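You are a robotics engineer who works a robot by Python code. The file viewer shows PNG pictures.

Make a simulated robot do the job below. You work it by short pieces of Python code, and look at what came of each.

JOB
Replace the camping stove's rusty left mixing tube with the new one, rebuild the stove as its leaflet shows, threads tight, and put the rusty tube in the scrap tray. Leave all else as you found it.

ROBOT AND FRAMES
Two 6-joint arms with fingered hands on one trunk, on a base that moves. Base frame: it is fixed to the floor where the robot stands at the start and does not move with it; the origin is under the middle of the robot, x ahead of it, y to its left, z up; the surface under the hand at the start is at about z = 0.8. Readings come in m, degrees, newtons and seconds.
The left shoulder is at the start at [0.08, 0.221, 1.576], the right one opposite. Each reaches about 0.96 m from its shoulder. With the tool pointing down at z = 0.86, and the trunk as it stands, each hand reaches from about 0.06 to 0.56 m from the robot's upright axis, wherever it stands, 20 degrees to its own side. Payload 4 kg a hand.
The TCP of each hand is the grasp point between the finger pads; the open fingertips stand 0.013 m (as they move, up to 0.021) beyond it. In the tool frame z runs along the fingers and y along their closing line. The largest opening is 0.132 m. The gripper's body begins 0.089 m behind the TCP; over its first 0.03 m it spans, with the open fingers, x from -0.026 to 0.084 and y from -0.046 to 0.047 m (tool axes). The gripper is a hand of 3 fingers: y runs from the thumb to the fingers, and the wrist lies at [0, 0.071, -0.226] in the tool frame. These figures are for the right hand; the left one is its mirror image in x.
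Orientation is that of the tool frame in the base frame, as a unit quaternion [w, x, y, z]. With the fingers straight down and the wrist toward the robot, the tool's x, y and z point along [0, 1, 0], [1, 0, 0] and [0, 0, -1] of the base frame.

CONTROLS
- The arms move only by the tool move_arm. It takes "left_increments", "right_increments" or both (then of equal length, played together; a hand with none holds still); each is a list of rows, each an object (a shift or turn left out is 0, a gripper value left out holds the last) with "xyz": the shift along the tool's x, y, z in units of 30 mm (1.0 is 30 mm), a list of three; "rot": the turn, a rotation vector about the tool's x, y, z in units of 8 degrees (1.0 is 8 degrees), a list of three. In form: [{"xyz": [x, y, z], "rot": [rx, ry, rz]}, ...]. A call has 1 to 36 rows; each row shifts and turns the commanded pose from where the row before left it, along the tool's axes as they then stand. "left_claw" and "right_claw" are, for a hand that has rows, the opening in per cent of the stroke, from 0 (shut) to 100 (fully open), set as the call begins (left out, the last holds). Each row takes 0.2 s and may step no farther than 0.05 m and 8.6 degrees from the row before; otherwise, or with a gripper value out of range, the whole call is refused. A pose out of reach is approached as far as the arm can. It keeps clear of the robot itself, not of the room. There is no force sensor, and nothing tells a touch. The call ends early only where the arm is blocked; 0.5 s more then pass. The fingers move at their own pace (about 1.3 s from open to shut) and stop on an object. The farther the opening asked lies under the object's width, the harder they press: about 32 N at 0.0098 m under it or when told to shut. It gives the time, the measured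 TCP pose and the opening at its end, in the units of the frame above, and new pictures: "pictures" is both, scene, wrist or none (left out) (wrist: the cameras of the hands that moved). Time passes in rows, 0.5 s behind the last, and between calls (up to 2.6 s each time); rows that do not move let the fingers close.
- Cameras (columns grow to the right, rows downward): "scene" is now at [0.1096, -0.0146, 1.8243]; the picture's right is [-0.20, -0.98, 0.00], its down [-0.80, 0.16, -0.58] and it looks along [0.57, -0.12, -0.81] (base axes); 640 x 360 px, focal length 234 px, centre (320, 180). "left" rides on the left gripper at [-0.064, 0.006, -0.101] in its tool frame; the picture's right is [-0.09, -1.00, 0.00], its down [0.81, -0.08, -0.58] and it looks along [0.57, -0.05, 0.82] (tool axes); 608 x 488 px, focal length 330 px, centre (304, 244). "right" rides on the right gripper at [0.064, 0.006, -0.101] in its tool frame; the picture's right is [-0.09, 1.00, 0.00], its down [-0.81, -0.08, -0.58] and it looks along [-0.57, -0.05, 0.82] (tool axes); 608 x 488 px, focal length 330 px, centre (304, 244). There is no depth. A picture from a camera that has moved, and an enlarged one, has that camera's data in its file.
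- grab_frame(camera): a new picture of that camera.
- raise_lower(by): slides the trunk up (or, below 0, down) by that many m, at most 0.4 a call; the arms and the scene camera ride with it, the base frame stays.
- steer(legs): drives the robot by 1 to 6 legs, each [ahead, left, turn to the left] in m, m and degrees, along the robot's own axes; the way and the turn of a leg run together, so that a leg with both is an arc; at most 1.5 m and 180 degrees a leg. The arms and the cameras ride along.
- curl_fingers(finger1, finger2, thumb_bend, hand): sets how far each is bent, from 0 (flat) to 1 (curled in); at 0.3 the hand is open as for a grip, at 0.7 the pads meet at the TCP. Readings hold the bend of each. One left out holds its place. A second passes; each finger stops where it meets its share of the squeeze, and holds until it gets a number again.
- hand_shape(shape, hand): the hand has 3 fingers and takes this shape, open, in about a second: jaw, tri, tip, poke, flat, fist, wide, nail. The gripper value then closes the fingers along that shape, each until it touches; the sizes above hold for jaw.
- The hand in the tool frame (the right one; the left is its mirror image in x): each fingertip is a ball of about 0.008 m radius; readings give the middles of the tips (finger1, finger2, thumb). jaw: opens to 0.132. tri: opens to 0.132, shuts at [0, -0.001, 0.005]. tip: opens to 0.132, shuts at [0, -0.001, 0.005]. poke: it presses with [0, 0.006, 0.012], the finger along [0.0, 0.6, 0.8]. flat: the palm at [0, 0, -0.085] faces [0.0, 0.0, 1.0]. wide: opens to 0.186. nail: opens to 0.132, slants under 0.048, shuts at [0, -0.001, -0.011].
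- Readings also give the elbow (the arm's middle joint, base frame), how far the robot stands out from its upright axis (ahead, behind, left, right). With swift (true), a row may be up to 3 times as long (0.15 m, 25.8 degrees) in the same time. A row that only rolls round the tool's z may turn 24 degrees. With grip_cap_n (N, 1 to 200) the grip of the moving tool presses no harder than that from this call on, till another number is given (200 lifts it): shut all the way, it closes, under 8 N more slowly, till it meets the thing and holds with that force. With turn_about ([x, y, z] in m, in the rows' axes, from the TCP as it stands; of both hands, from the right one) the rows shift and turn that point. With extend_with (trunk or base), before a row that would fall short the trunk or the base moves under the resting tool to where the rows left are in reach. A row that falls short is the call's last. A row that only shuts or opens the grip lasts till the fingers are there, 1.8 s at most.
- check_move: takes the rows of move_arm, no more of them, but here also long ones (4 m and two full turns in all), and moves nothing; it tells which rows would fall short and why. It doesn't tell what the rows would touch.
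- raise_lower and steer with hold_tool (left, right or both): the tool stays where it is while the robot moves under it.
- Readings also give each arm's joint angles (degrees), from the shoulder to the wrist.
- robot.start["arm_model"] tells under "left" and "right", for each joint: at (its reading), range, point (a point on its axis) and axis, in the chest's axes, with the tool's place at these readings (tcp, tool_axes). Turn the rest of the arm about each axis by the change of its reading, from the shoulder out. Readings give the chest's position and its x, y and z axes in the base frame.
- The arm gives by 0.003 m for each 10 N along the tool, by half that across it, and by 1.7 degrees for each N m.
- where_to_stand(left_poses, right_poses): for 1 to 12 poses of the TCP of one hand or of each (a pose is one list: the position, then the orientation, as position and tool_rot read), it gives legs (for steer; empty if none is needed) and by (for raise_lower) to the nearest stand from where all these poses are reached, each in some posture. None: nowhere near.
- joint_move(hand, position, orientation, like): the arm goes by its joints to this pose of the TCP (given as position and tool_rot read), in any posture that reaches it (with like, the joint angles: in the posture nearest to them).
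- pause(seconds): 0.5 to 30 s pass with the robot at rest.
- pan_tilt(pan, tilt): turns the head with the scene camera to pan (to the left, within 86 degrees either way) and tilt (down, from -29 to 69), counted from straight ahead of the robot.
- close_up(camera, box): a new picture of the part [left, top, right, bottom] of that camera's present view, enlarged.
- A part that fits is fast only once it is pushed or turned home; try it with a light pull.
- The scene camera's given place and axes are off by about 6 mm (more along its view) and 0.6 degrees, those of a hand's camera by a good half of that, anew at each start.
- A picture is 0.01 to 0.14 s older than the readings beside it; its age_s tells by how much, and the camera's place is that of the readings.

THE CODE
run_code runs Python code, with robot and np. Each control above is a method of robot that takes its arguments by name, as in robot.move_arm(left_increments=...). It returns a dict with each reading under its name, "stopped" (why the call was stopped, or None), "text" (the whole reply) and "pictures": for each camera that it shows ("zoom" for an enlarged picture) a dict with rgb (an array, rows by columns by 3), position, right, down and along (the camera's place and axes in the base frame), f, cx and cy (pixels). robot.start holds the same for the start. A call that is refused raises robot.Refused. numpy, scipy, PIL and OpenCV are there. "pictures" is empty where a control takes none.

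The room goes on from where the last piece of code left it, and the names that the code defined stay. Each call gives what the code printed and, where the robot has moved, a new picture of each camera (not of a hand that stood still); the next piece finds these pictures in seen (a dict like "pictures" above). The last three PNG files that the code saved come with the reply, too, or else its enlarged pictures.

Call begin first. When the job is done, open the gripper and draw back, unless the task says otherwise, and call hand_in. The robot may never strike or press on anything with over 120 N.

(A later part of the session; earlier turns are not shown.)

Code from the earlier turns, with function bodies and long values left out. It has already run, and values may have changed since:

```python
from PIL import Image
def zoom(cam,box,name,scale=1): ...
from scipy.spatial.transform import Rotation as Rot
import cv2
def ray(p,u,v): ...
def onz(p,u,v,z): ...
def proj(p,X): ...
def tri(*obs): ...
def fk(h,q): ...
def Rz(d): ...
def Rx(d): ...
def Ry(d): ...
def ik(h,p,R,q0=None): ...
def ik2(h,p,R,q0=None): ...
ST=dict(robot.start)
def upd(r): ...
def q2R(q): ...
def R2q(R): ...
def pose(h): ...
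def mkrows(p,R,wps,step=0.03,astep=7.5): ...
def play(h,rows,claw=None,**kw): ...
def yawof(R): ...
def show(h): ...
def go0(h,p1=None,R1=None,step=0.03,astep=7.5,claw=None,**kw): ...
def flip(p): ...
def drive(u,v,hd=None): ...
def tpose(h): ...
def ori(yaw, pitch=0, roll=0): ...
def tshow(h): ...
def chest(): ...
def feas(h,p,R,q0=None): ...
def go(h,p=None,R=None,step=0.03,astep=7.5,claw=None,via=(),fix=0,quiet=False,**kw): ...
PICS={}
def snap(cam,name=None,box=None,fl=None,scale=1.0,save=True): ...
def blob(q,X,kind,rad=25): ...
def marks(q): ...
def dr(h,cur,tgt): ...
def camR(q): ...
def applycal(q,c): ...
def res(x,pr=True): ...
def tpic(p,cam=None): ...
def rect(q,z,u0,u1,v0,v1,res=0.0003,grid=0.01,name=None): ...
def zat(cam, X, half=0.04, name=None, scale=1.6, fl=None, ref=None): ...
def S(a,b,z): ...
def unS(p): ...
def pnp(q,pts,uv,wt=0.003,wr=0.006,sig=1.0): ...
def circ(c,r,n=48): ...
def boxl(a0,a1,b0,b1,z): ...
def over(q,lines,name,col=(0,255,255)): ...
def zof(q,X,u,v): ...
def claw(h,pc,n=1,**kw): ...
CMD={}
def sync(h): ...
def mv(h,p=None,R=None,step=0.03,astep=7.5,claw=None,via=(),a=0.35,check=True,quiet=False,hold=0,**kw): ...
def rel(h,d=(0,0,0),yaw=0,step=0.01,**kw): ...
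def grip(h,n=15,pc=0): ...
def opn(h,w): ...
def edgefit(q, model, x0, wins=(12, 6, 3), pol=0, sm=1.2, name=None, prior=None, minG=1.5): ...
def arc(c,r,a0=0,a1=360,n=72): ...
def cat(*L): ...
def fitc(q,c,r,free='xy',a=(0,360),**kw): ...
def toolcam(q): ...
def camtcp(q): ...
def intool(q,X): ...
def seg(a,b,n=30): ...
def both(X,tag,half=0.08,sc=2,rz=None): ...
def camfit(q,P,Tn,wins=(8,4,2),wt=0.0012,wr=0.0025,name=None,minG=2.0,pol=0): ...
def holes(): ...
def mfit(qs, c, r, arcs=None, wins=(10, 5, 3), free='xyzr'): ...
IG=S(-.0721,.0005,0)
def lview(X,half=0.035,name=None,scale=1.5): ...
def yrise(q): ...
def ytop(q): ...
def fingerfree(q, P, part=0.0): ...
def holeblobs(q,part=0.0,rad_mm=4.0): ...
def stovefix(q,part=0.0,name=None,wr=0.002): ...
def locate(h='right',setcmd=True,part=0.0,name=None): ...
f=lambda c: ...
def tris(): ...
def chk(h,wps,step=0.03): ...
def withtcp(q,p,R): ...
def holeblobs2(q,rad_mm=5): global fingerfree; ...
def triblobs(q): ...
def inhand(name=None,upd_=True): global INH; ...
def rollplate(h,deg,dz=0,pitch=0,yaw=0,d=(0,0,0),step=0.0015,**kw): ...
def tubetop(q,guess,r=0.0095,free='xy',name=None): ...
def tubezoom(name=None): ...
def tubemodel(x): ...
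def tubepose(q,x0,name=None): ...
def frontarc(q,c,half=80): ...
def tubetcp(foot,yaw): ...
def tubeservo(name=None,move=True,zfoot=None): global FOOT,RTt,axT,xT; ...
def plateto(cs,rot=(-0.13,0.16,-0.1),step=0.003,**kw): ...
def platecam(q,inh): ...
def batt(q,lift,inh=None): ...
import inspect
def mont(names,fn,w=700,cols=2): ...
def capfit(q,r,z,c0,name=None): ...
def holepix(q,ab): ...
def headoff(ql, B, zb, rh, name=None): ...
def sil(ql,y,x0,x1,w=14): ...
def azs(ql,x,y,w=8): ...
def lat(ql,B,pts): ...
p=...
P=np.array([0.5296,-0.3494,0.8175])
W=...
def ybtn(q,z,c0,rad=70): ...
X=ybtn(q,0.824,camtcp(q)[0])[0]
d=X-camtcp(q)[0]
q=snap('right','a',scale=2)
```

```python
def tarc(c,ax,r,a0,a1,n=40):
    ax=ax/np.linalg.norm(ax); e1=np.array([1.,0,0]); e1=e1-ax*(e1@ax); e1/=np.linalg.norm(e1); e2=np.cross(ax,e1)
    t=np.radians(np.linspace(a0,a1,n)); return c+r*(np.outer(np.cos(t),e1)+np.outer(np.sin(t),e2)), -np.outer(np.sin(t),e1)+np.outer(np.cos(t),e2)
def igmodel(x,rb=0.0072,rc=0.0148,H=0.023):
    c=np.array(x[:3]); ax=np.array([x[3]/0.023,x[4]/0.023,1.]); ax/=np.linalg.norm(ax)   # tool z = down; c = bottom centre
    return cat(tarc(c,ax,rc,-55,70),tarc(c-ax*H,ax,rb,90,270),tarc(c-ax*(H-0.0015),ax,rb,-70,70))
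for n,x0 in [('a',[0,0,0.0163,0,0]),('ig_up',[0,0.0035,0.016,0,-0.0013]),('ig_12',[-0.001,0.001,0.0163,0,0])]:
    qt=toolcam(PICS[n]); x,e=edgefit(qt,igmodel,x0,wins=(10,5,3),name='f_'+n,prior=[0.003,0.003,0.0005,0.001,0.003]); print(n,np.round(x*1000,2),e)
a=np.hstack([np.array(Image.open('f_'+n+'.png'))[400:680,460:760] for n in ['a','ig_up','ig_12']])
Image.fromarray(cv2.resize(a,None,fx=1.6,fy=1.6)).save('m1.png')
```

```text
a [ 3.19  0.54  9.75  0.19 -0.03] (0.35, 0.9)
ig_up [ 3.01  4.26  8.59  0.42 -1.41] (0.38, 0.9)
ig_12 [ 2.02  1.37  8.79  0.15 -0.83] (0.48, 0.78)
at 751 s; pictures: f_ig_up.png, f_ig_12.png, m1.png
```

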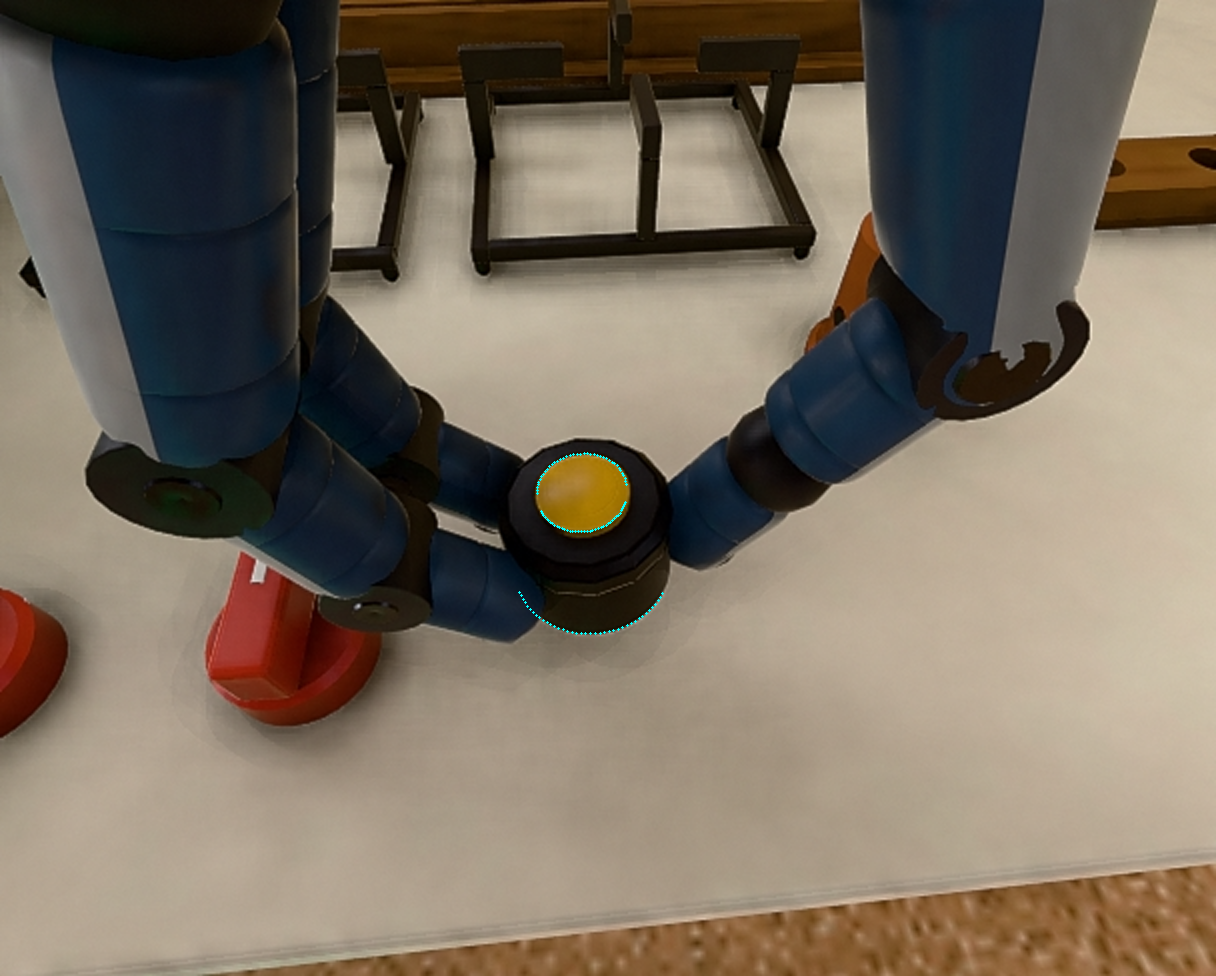

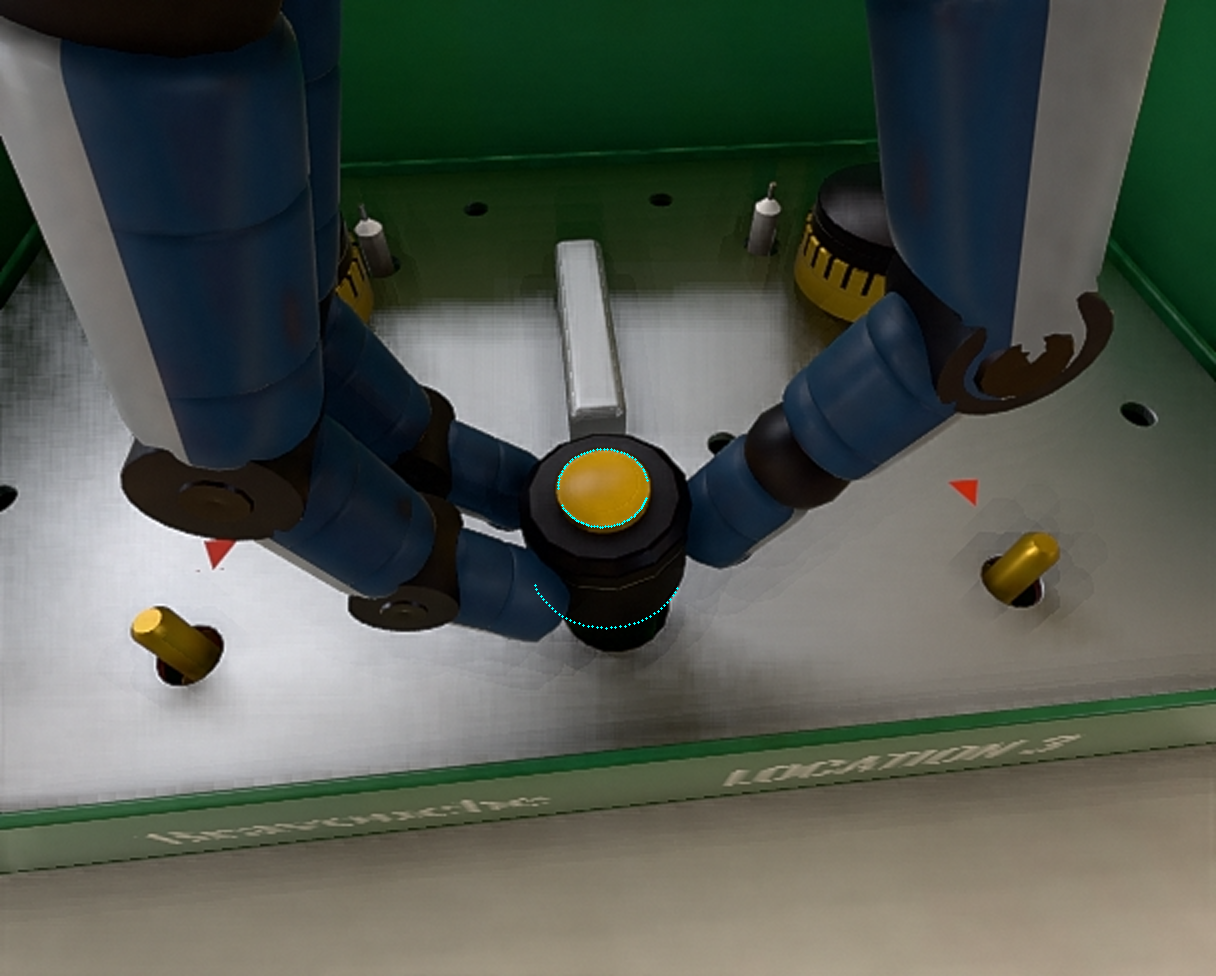

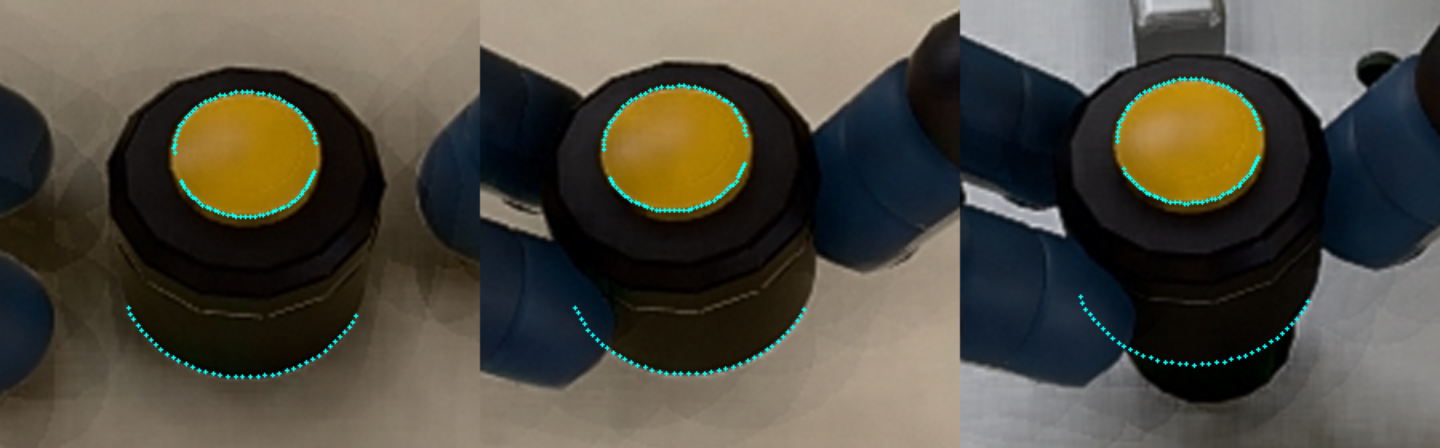

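```python
qt=toolcam(PICS['a'])
x,e=edgefit(qt,lambda x:igmodel([x[0],x[1],0.0163,0,0],x[2],x[3]),[0,0,0.0078,0.0152],wins=(10,5,3)); print(np.round(x*1000,2),e); RB,RC=x[2:4]
def igfit(q,x0,name=None):
    x,e=edgefit(toolcam(q),lambda x:igmodel(x,RB,RC),x0,wins=(10,5,3),name=name,prior=[0.003,0.003,0.0001,0.0005,0.003]); print(np.round(x*1000,2),e); return x
xi=igfit(PICS['ig_up'],[0,0.004,0.0158,0,-0.0013])
def alignR(R,ax):
    # turn the tool so that the tool-frame vector ax points straight down
    a=R@(ax/np.linalg.norm(ax)); v=np.cross(a,[0,0,-1.]); return Rot.from_rotvec(v/np.linalg.norm(v)*np.arcsin(np.linalg.norm(v))).as_matrix()@R
axi=np.array([xi[3],xi[4],0.023])
W=[([0.54,-0.3494,0.92],ori(95)),([0.57,-0.25,0.98],ori(103)),([0.57,-0.05,0.98],ori(105)),(IG+[0,0,0.93],ori(105))]
for w in W: print(feas('right',*w))
for y in (75,90,105,120,150,160): print(y,feas('right',IG+[0,0,0.89],alignR(ori(y),axi)),feas('right',IG+[0,0,0.866],ori(y)))
mv('right',*W[-1],via=W[:-1])
o=locate('right',False,0.018,name='f')
```

```text
[-1.46  0.05  7.77 16.54] (0.65, 0.84)
[-0.93  4.61 12.57 -1.44 -0.71] (0.36, 0.85)
(array([  32.,   -7.,   99.,  -33.,  -69., -121.]), 0.0)
(array([  15.,  -10.,  112.,  -35.,  -82., -119.]), 0.0)
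(array([ -21.,   -8.,  110.,  -41., -103.,  -93.]), 0.0)
(array([ -37.,    0.,   93.,  -38., -107.,  -75.]), 0.0)
75 (array([ -32.,    6.,   80.,  -25., -115.,  -49.]), 0.21) (array([ -34.,    7.,   75.,  -27., -112.,  -44.]), 0.0)
90 (array([ -34.,    5.,   82.,  -31., -110.,  -62.]), 0.0) (array([ -36.,    4.,   78.,  -33., -106.,  -56.]), 0.0)
105 (array([ -35.,    3.,   84.,  -35., -103.,  -74.]), 0.0) (array([-37.,   2.,  81., -37., -98., -68.]), 0.0)
120 (array([-36.,   0.,  87., -38., -95., -85.]), 0.0) (array([-38.,  -1.,  84., -39., -90., -79.]), 0.0)
150 (array([ -37.,   -5.,   92.,  -37.,  -77., -109.]), 0.0) (array([ -37.,   -7.,   90.,  -39.,  -70., -103.]), 0.0)
160 (array([ -36.,   -7.,   94.,  -35.,  -70., -118.]), 0.0) (array([ -36.,   -8.,   91.,  -37.,  -63., -113.]), 0.0)
right at [0.5741 0.0644 0.929 ] err [ 1.3 -0.  -1. ] deg [ 0.1   0.23 -0.24] open 0.023
true-cmd mm [-0.7  0.8 -1.1] deg [ 0.05  0.05 -0.23] true-pic [-0.7  0.7 -0.1] (3, (0.23, 1.0))
at 756 s; pictures: scene, right, f.png
```

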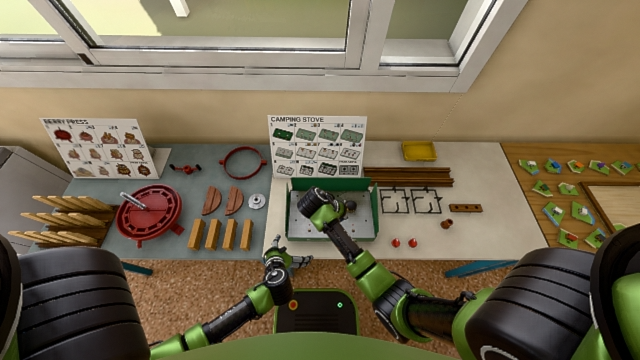

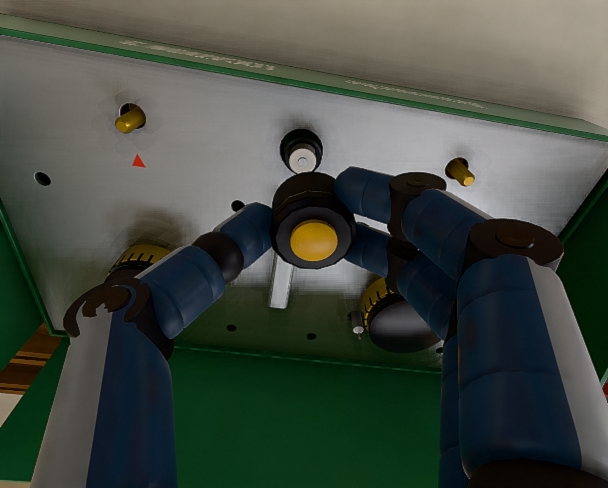

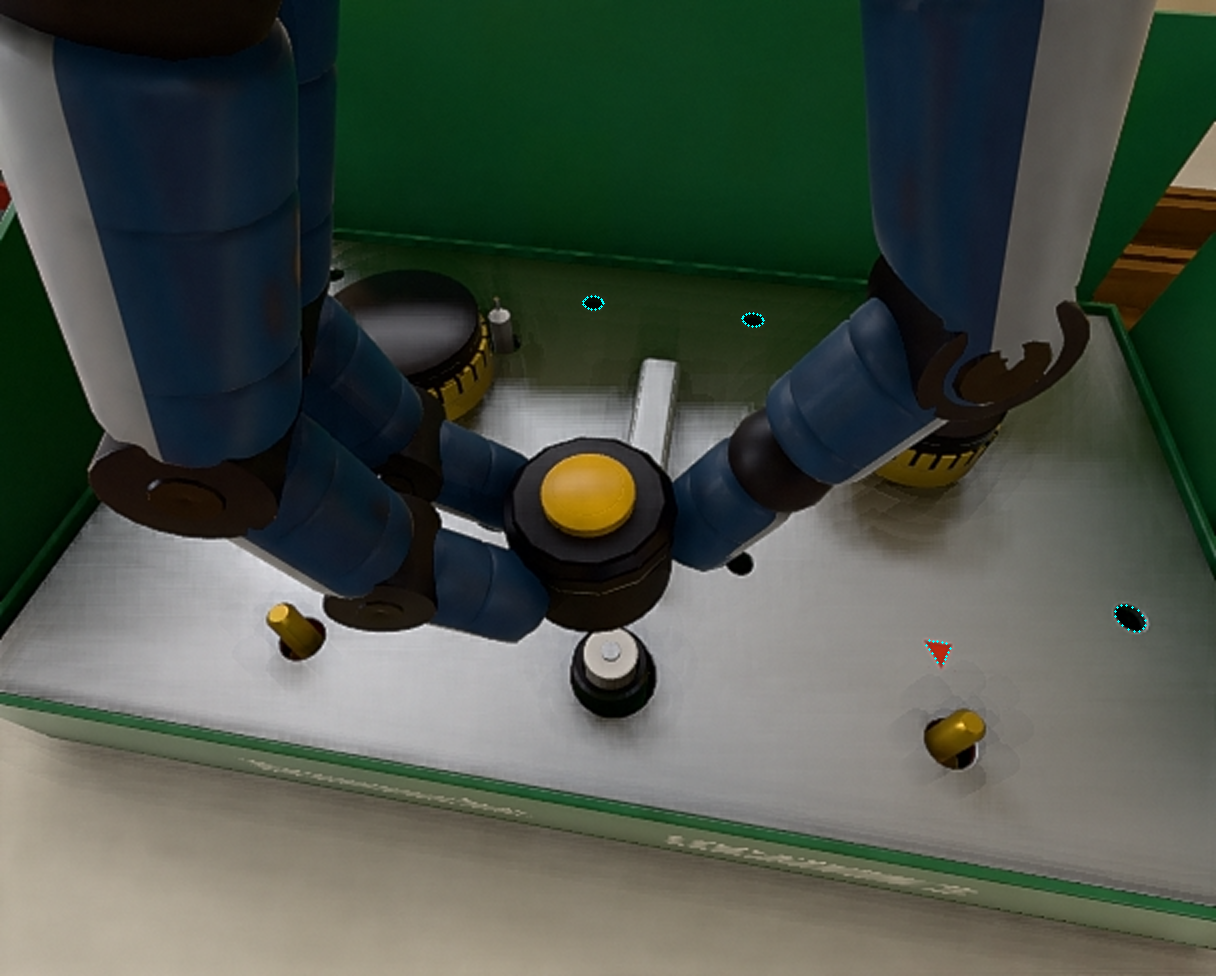

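```python
def igfit(q,x0=(0.003,0.004,0.0086,0,-0.0013),name=None):
    x,e=edgefit(toolcam(q),igmodel,x0,wins=(10,5,3),name=name,prior=[0.003,0.003,0.0005,0.001,0.003]); print(np.round(x*1000,2),e); return x
q=snap('right','now_r',scale=2,save=False); xi=igfit(q)
xb,e=fitc(o,np.r_[IG[:2],0.8625],0.007,'xy',a=frontarc(o,IG,100),wins=(10,5,3)); print(xb,e,IG)
axi=np.array([0,xi[4],0.023]); ci=np.array([0.0002,(xi[1]-0.0005)*1.05,0.0153])
Ri=alignR(ori(105),axi)
def igto(z,d=(0,0)): return np.r_[IG[:2]+d,z]-Ri@ci
mv('right',igto(0.880),Ri,step=0.012)
mv('right',igto(0.8675),Ri,step=0.004)
o=locate('right',False,0.018,name='f'); p,R=camtcp(o); print('cap bottom',p+R@ci,R@axi/0.023)
b=lview(IG+[0,0,0.87],0.035,'b')
```

```text
[ 2.69  3.99  8.71  0.24 -0.71] (0.45, 0.87)
[0.5731 0.0656 0.8625 0.007 ] (0.23, 1.0) [0.5728 0.0644 0.    ]
right at [0.5769 0.059  0.8948] err [ 2.8 -1.4 -0.4] deg [ 0.01 -0.16  0.23] open 0.0225
right at [0.5743 0.0607 0.8824] err [ 0.3  0.2 -0.3] deg [ 0.01 -0.16  0.23] open 0.0225
true-cmd mm [-0.3  0.9  0.5] deg [ 0.02 -0.13  0.14] true-pic [-1.6  0.6 -0. ] (2, (0.23, 1.0))
cap bottom [0.5726 0.0653 0.8679] [ 0.0033  0.0005 -1.0005]
at 758 s; pictures: scene, right, f.png, b.png
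```

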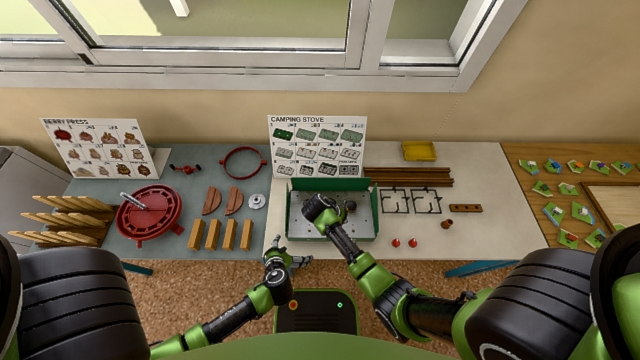

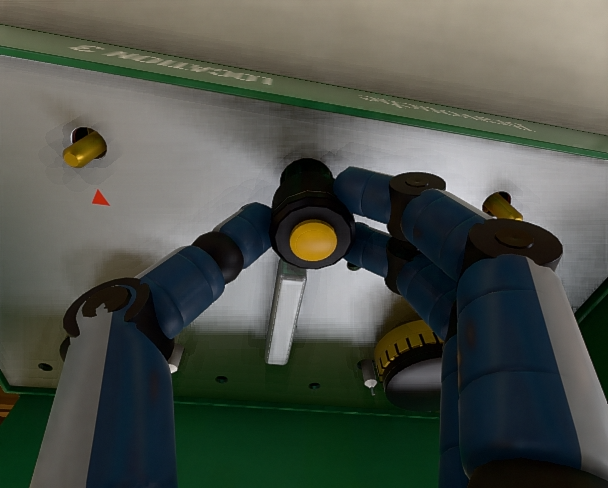

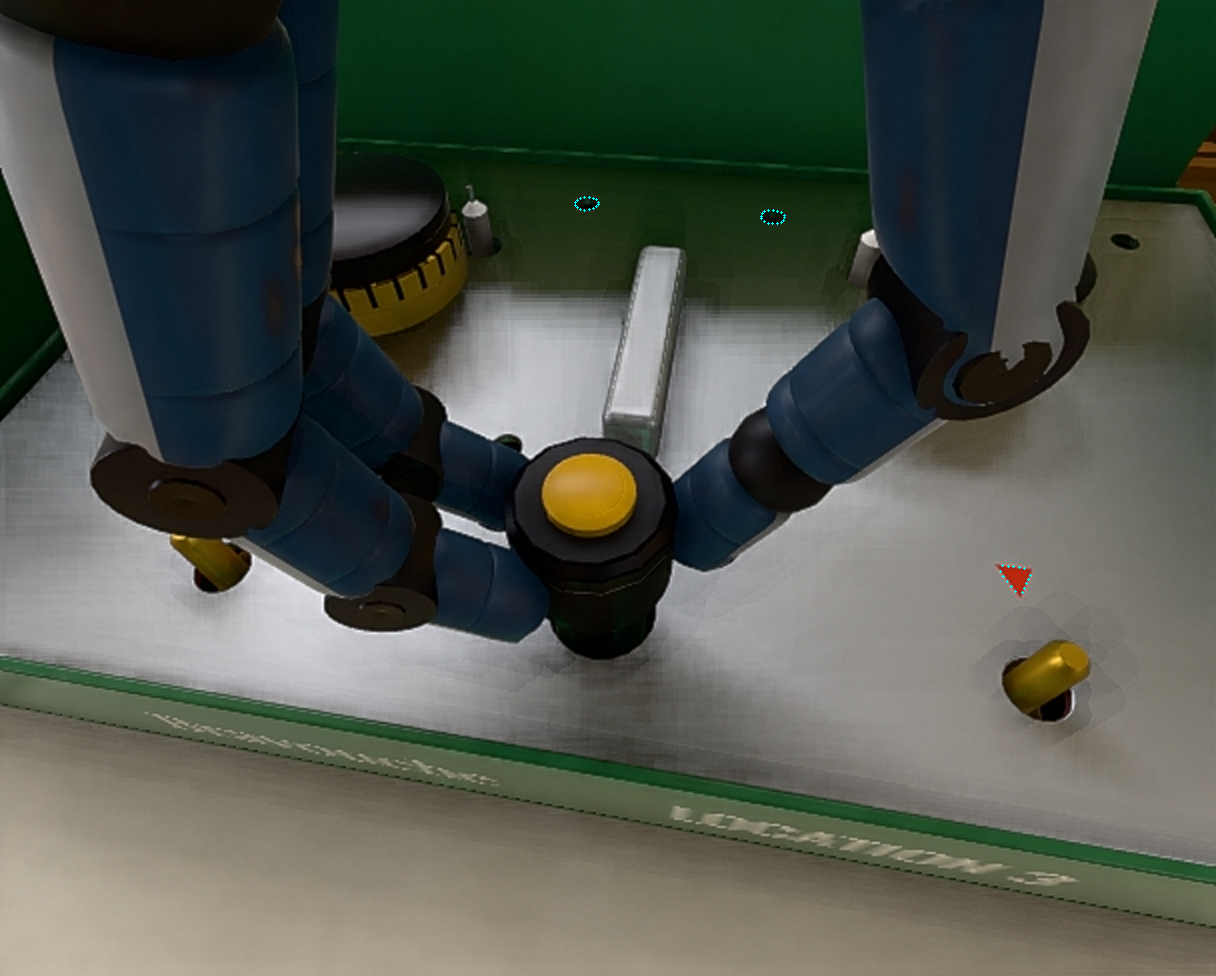

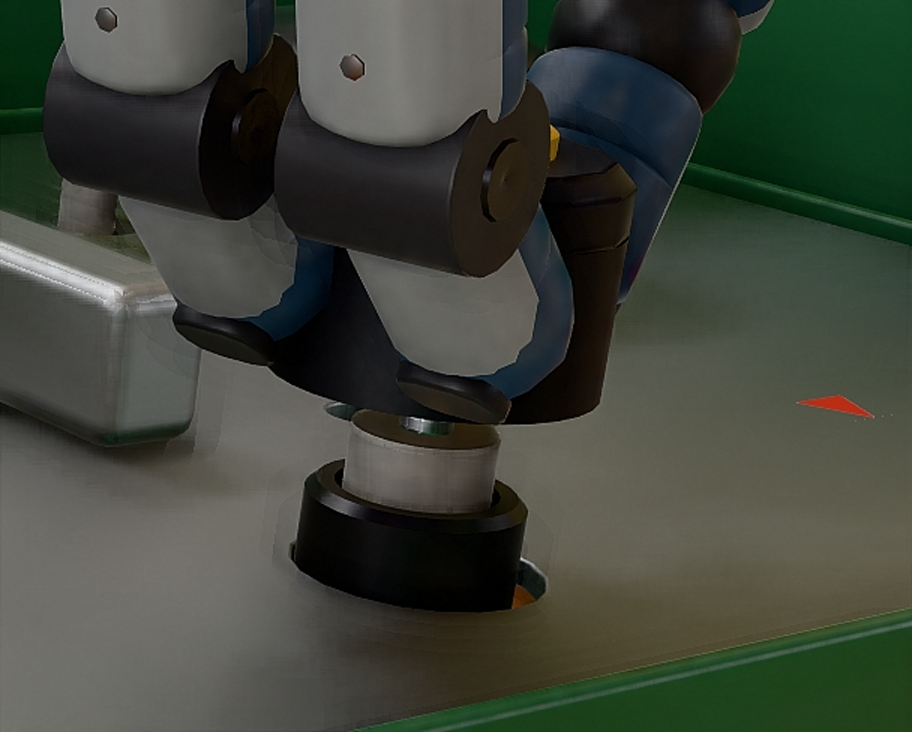

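```python
ql=PICS['b']
print('post',lat(ql,IG,[(300,520),(523,550)]),'batt',lat(ql,IG,[(348,455),(497,470)]),'cap',lat(ql,IG,[(603,380),(620,290)]))
k=912/700
ql=PICS['ig0']; print('tight',lat(ql,IG,[(int(199*k),int(330*k)),(int(450*k),int(350*k)),(int(462*k),int(280*k)),(int(208*k),int(260*k))]))
ql=PICS['ig_12_l']; print('ref12 post',lat(ql,IG,[(int(234*k),int(335*k)),(int(408*k),int(355*k))]),'cap',lat(ql,IG,[(int(203*k),int(220*k)),(int(466*k),int(230*k))]))
q=snap('right','a',box=[244,120,364,290],scale=1.5,save=False)
Image.fromarray(np.clip((q['rgb']/255.)**0.5*255,0,255).astype(np.uint8)).save('g.png')
```

```text
post [(299, np.float64(-10.0)), (521, np.float64(10.9))] batt [(348, np.float64(-6.4)), (494, np.float64(7.2))] cap [(603, np.float64(15.5)), (619, np.float64(15.4))]
tight [(257, np.float64(-16.1)), (587, np.float64(14.6)), (604, np.float64(14.7)), (270, np.float64(-16.0))]
ref12 post [(305, np.float64(-10.5)), (530, np.float64(10.3))] cap [(261, np.float64(-16.4)), (602, np.float64(14.1))]
at 758 s; pictures: g.png
```

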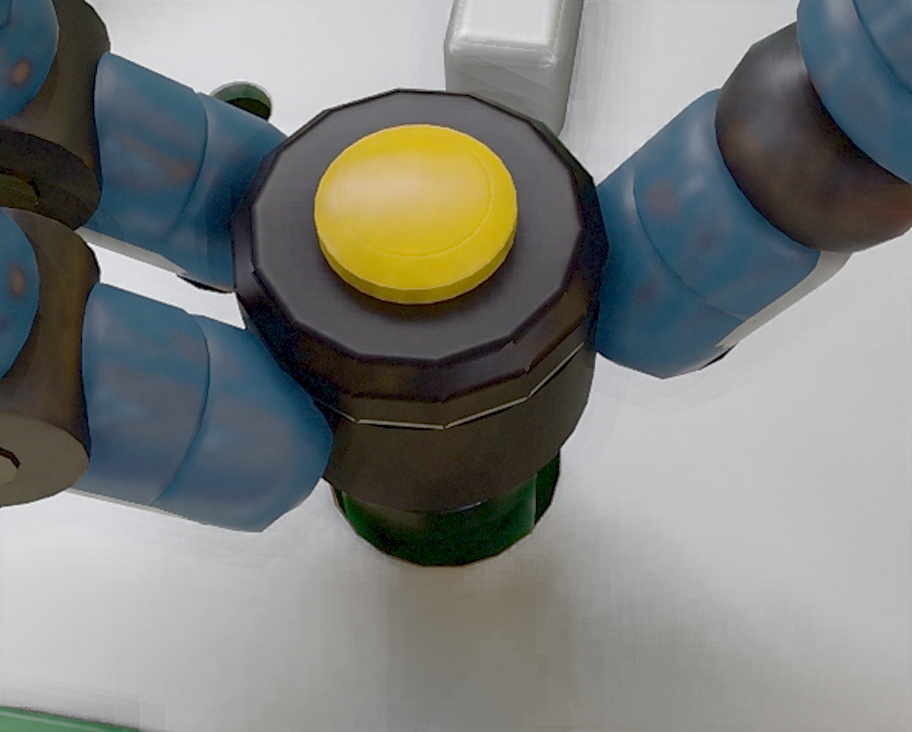

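```python
rel('right',[0,0,-0.009],step=0.0015)
a=lview(IG+[0,0,0.862],0.035,'a'); print(lat(a,IG,[(598,420)]))
rel('right',[0,0,-0.0052],step=0.001)
b=lview(IG+[0,0,0.862],0.035,'b')
o=locate('right',False,0.018); p,R=camtcp(o); print('cap bottom',p+R@ci); igfit(o)
```

```text
right at [0.5727 0.0604 0.8733] err [-1.5 -0.1 -0.3] deg [ 0.01 -0.1   0.15] open 0.0225
[(597, np.float64(15.7))]
right at [0.5735 0.0613 0.8687] err [-0.6  0.8  0.3] deg [ 0.01 -0.22  0.15] open 0.0228
true-cmd mm [-0.8  1.3  0.2] deg [-0.05 -0.18  0.08] true-pic [0.3 1.1 0.1] (2, (0.33, 1.0))
cap bottom [0.5721 0.0658 0.8534]
[ 2.92  3.44  8.46  0.26 -0.66] (0.36, 0.83)
at 761 s; pictures: scene, right, a.png, b.png
```

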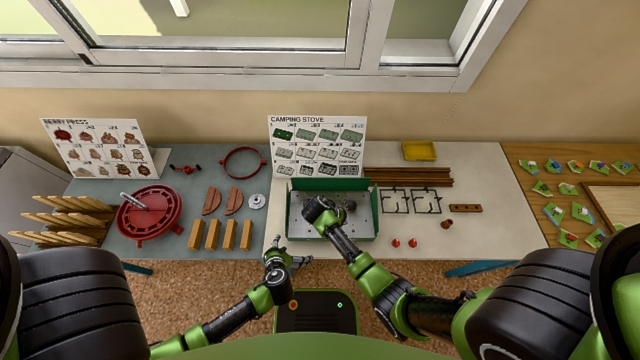

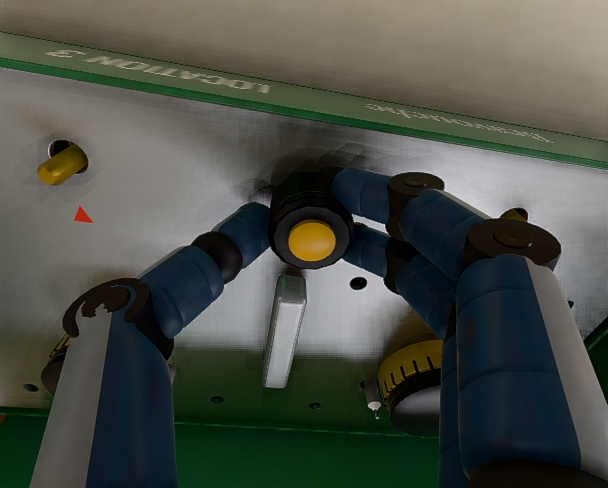

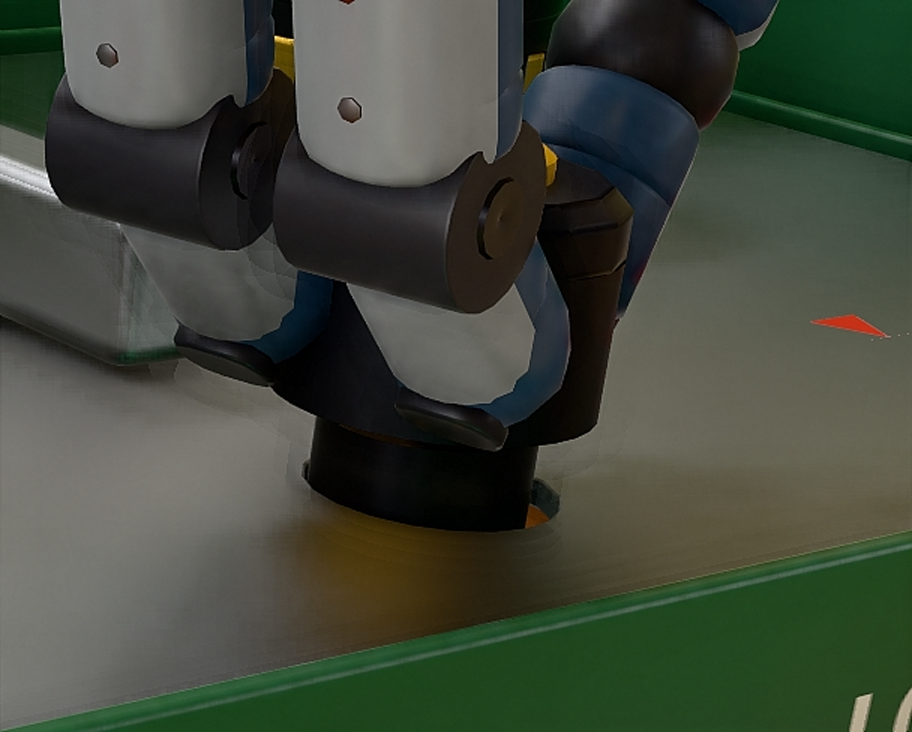

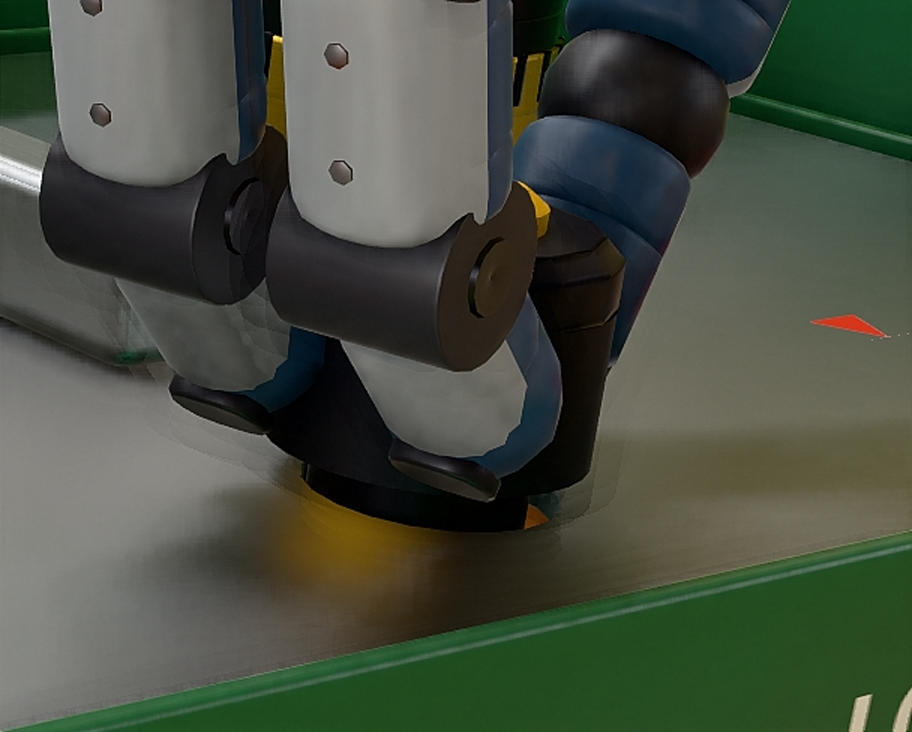

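```python
def turn(deg,A,dz=0.0,astep=7.5):
    p,R=CMD['right']; n=int(np.ceil(abs(deg)/astep-1e-6)); W=[]
    for i in range(1,n+1):
        Q=Rz(deg*i/n); W.append((np.r_[A[:2],0]+Q@(p-np.r_[A[:2],0])+[0,0,dz*i/n],Q@R))
    return mv('right',*W[-1],via=W[:-1],a=0,check=False,astep=astep+0.2)
p,R=CMD['right']; A=p+R@ci
rel('right',[0,0,-0.001],step=0.001)
turn(-30,A)
a=lview(S(-.073,0,0.862),0.035,'a')
opn('right',0.040)
b=lview(S(-.073,0,0.862),0.035,'b')
print(ytop(a),ytop(b),ytop(PICS['ig0']))
```

```text
right at [0.5736 0.0613 0.8686] err [-0.5  0.8  1.2] deg [ 0.01 -0.1   0.15] open 0.0228
right at [0.5717 0.0617 0.8681] err [-0.3  1.3  0.7] deg [-0.14  0.04  0.25] open 0.0228
right open 0.0408
(367, 185.0, 162) (367, 186.5, 164) (366, 225.2, 197)
at 764 s; pictures: scene, right, a.png, b.png
```

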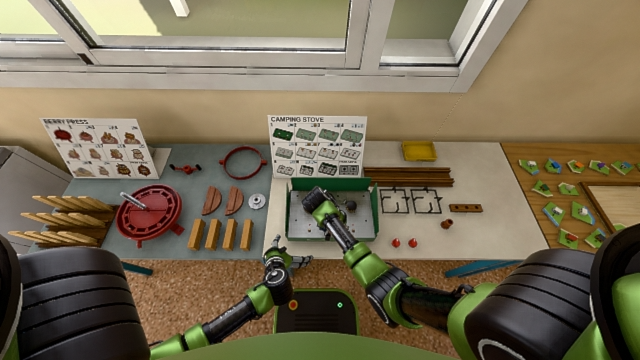

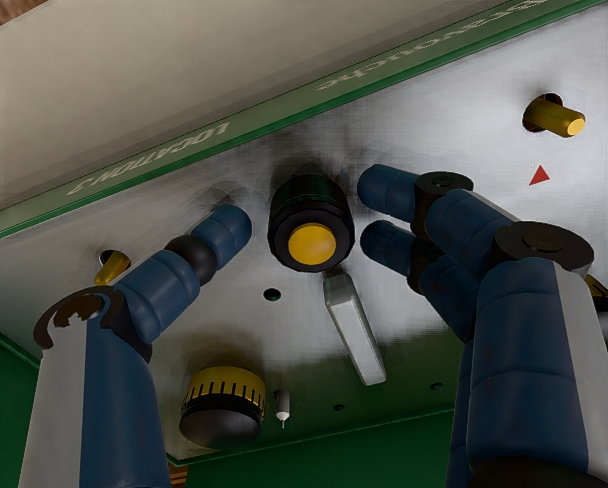

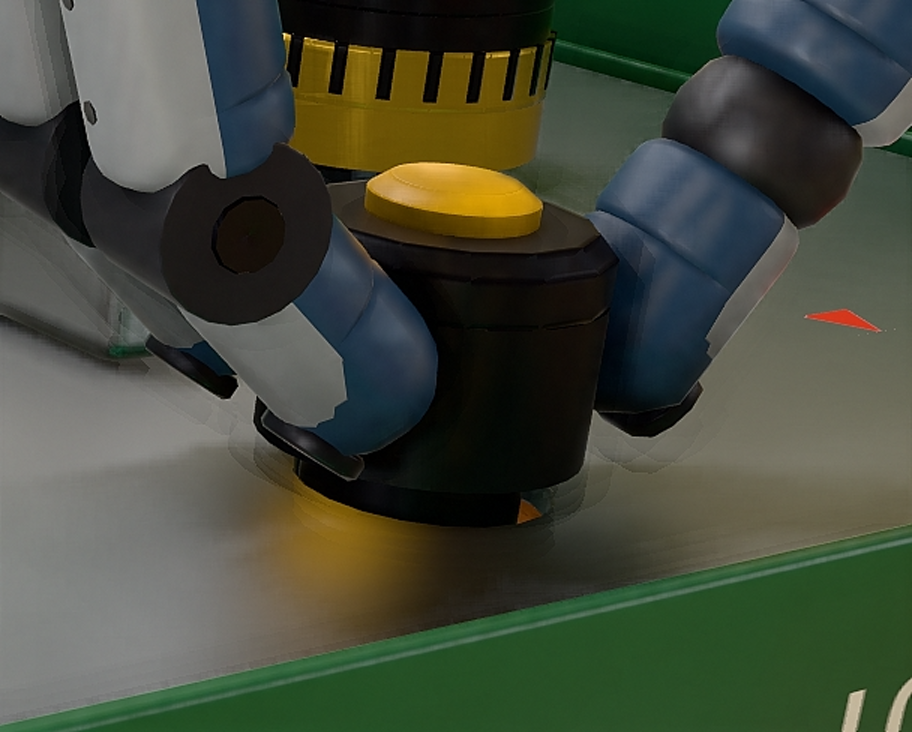

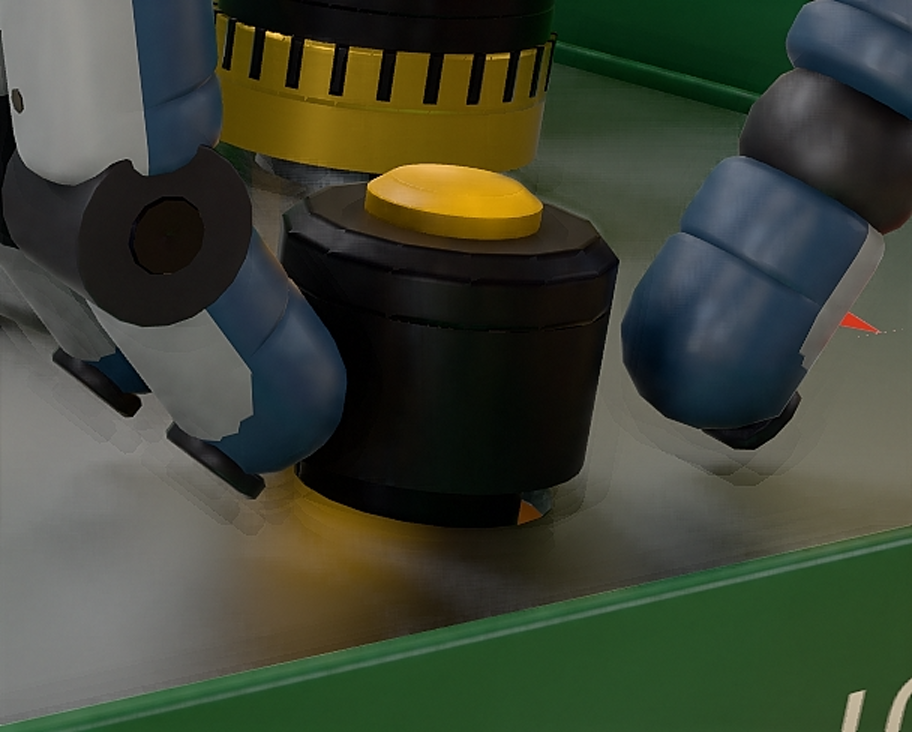

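```python
o=locate('right',False,0.018); p,R=camtcp(o)
X=ybtn(o,0.8775,p,90)[0]; print('button',X,'A',A,'true-cmd',p-CMD['right'][0])
AX=np.array([0.5728,0.0648,0])
LOG=[]
def igstroke(z,press=0.0006,N=32,y0=160,y1=76,save=None):
    R=ori(y0); pt=np.r_[AX[:2],z]-R@np.array([0,0.001,0])
    p,Rc=CMD['right']; yc=yawof(Rc); W=[]
    for y in np.linspace(yc,y0,5)[1:]:
        Ry_=ori(y); W.append((np.r_[AX[:2],z]-Ry_@np.array([0,0.001,0]),Ry_))
    mv('right',*W[-1],via=W[:-1],a=0.3,check=False,quiet=True)
    e0=(tpose('right')[0]-pt)*1000
    claw('right',0,grip_cap_n=N)
    if press: rel('right',[0,0,-press],step=0.002,quiet=True)
    turn(y1-y0,AX+ (CMD['right'][0]-pt)*np.array([1,1,0]))
    w=ST['right_opening']
    claw('right',0.040/0.132*100)
    b=lview(S(-.073,0,0.862),0.035,save); t=ytop(b); LOG.append(t); print(len(LOG),'start err',np.round(e0,1),'w',w,'ytop',t)
    return b
for i in range(2): igstroke(0.8692-0.0003*i,save='s%d'%i)
```

```text
true-cmd mm [-1.2  1.4 -0.2] deg [-0.17  0.06  0.03] true-pic [-0.7  1.2 -0.5] (2, (0.39, 0.96))
button [0.5726 0.0651 0.8775] A [0.5729 0.0644 0.8532] true-cmd [-0.0012  0.0014 -0.0002]
right at [0.574  0.064  0.8664] err [ 1.2  0.2 -2.1] deg [-0.24 -0.18 -0.12] open 0.0234
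1 start err [ 0.6 -0.1 -0.4] w 0.0234 ytop (367, 188.8, 166)
right at [0.5765 0.0629 0.869 ] err [ 4.1 -1.   0.2] deg [ 0.37 -0.48  0.12] open 0.0253
2 start err [-0.2  0.3  1.5] w 0.0253 ytop (367, 192.4, 169)
at 783 s; pictures: scene, s0.png, s1.png
```

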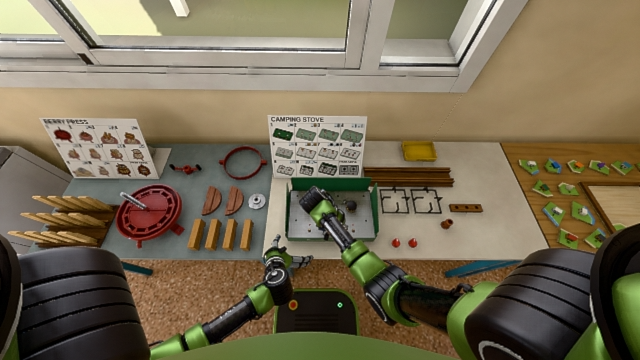

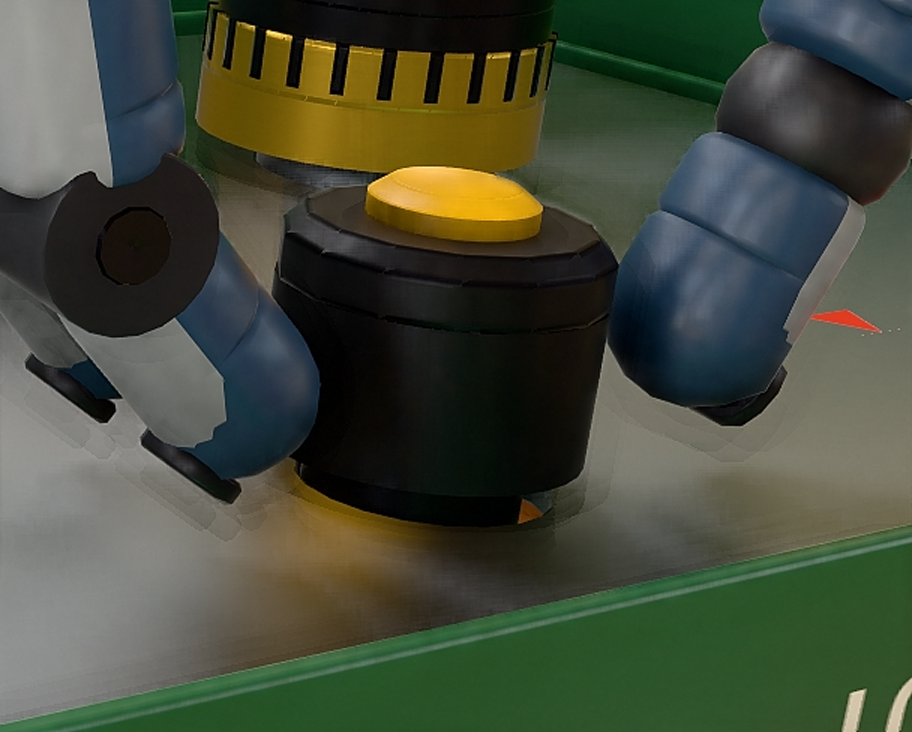

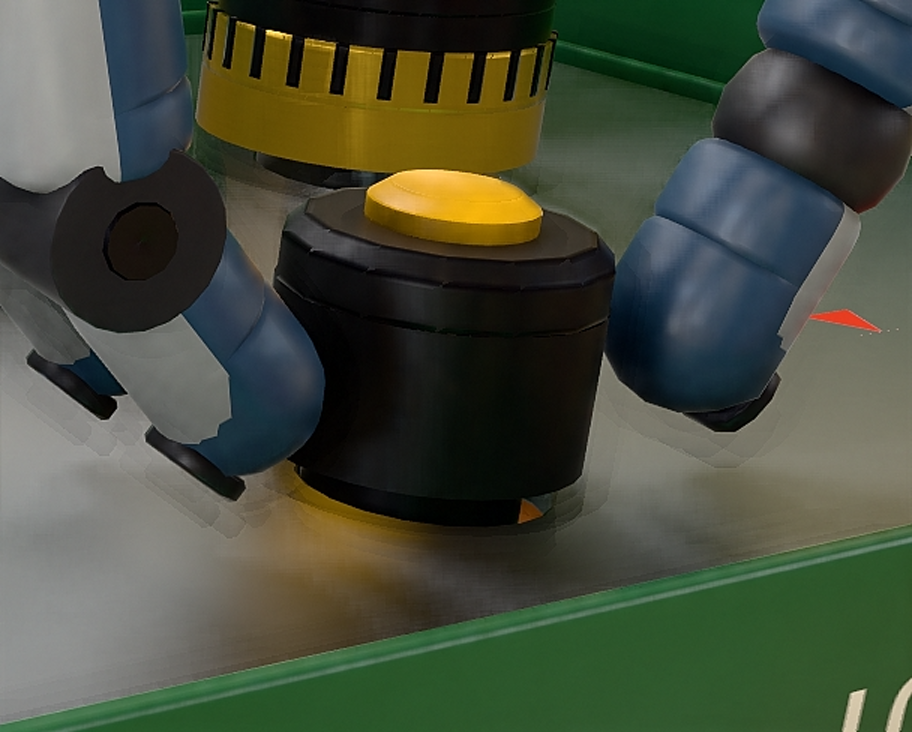

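```python
def igstroke(z,press=0.0,N=32,y0=160,y1=78,save=None,pic=True):
    R=ori(y0); pt=np.r_[AX[:2],z]
    p,Rc=CMD['right']
    mv('right',p,R,a=0.5,check=False,quiet=True,astep=15)
    mv('right',pt,R,a=0.3,check=False,quiet=True)
    e0=(tpose('right')[0]-pt)*1000
    claw('right',0,grip_cap_n=N)
    if press: rel('right',[0,0,-press],step=0.002,quiet=True)
    p=CMD['right'][0].copy()
    mv('right',p,ori(y1),a=0,check=False,quiet=True)
    w=ST['right_opening']; pe,Re=tpose('right')
    claw('right',0.040/0.132*100)
    pm=tpose('right')[0]; CMD['right']=(CMD['right'][0]*0.5+pm*0.5,CMD['right'][1])
    b=lview(S(-.073,0,0.862),0.035,save); t=ytop(b); LOG.append(t); print(len(LOG),'start err',np.round(e0,1),'end',np.round((pe-pt)*1000,1),'yaw %.2f'%yawof(Re),'free',np.round((pm-pt)*1000,1),'w',w,'ytop',t)
    return b
sync('right')
for i in range(2,6): igstroke(0.8692-0.0003*i,save='s%d'%(i%2))
```

```text
3 start err [ 0.7 -1.6  0.2] end [ 2.3 -1.4 -1.8] yaw 77.97 free [ 0.8 -0.8 -1.8] w 0.0246 ytop (365, 196.8, 174)
4 start err [-0.4 -1.1  0.5] end [ 2.5  1.  -1. ] yaw 78.08 free [-0.2  0.7  0.5] w 0.0226 ytop (365, 200.1, 177)
5 start err [-0.9  0.6  0.2] end [ 0.3 -0.1 -1.9] yaw 78.08 free [ 0.5 -0.1 -0.5] w 0.0227 ytop (364, 203.1, 180)
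6 start err [-1.3  0.6  0.2] end [ 0.6 -1.7 -1.3] yaw 78.08 free [-0.2 -1.1 -0. ] w 0.0247 ytop (364, 206.0, 183)
at 816 s; pictures: scene, s0.png, s1.png
```

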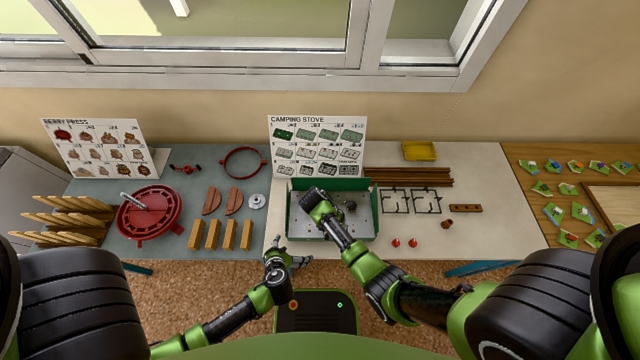

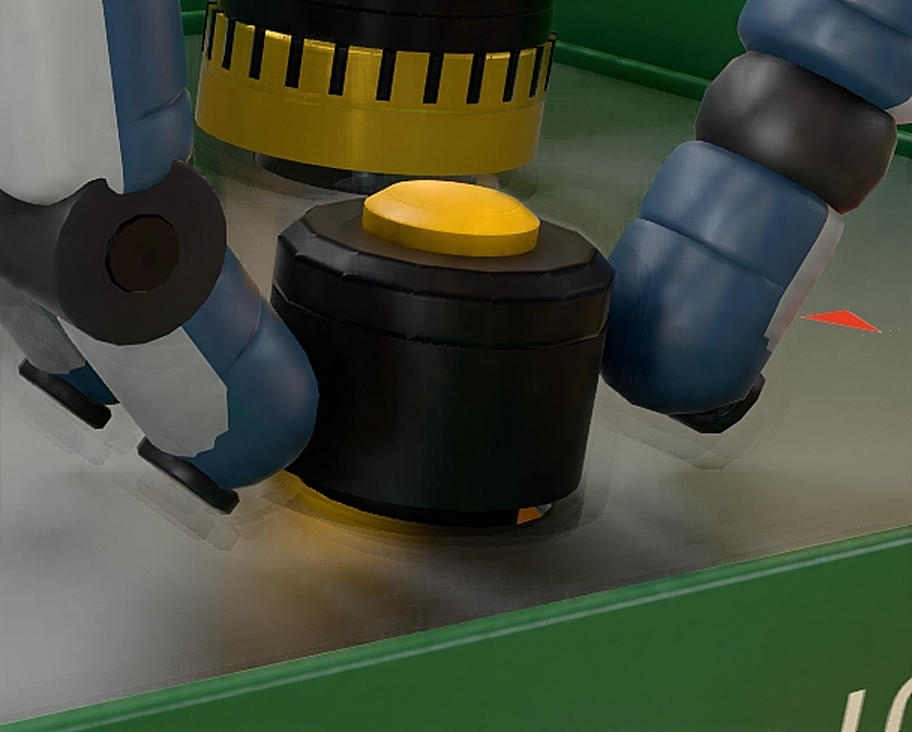

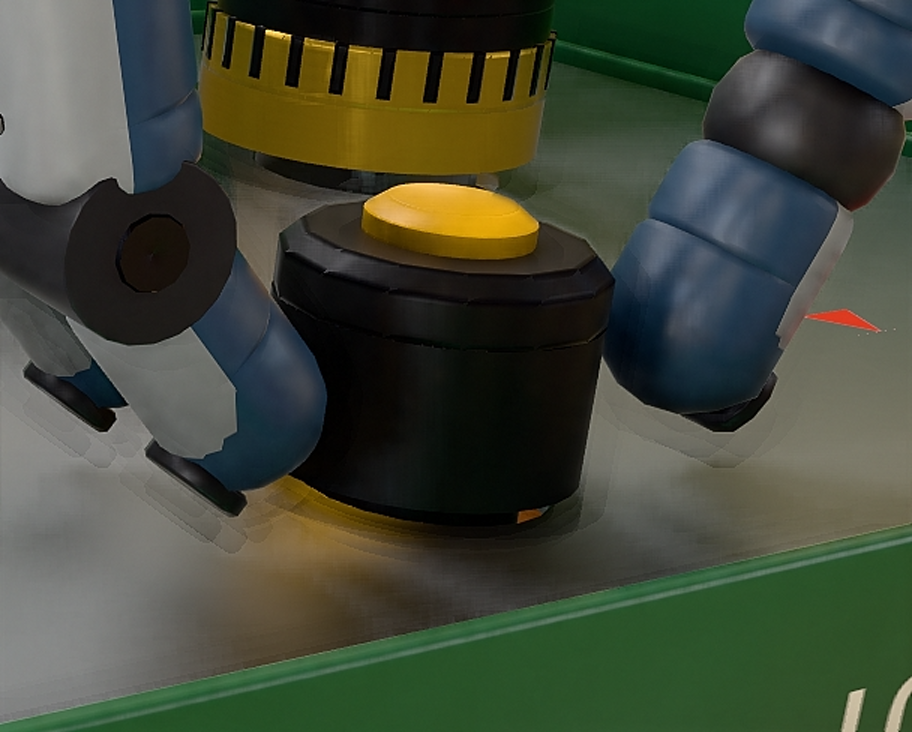

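```python
for i in range(6,11): igstroke(max(0.8692-0.0003*i,0.8668),save='s%d'%(i%2))
```

```text
7 start err [-0.   0.7  0.5] end [ 2.2 -0.1 -0.4] yaw 77.97 free [-1.   0.4 -0.4] w 0.0227 ytop (364, 210.2, 188)
8 start err [-0.1  0.3  0.2] end [ 2.3 -0.  -1. ] yaw 78.42 free [ 0.8 -0.5  0.1] w 0.0235 ytop (363, 213.7, 191)
9 start err [-0.4  0.2  0.7] end [ 2.1 -0.7 -1.5] yaw 77.74 free [-0.4  0.9 -0.7] w 0.0222 ytop (363, 216.7, 194)
10 start err [-0.1  0.   0.1] end [ 1.2  0.2 -1.7] yaw 78.31 free [ 0.6  0.8 -0.3] w 0.0242 ytop (363, 219.6, 197)
11 start err [-0.7 -0.7  1.2] end [ 2.7 -1.5 -0.7] yaw 78.31 free [ 0.6 -0.5 -1. ] w 0.024 ytop (362, 223.8, 201)
at 858 s; pictures: scene, s1.png, s0.png
```

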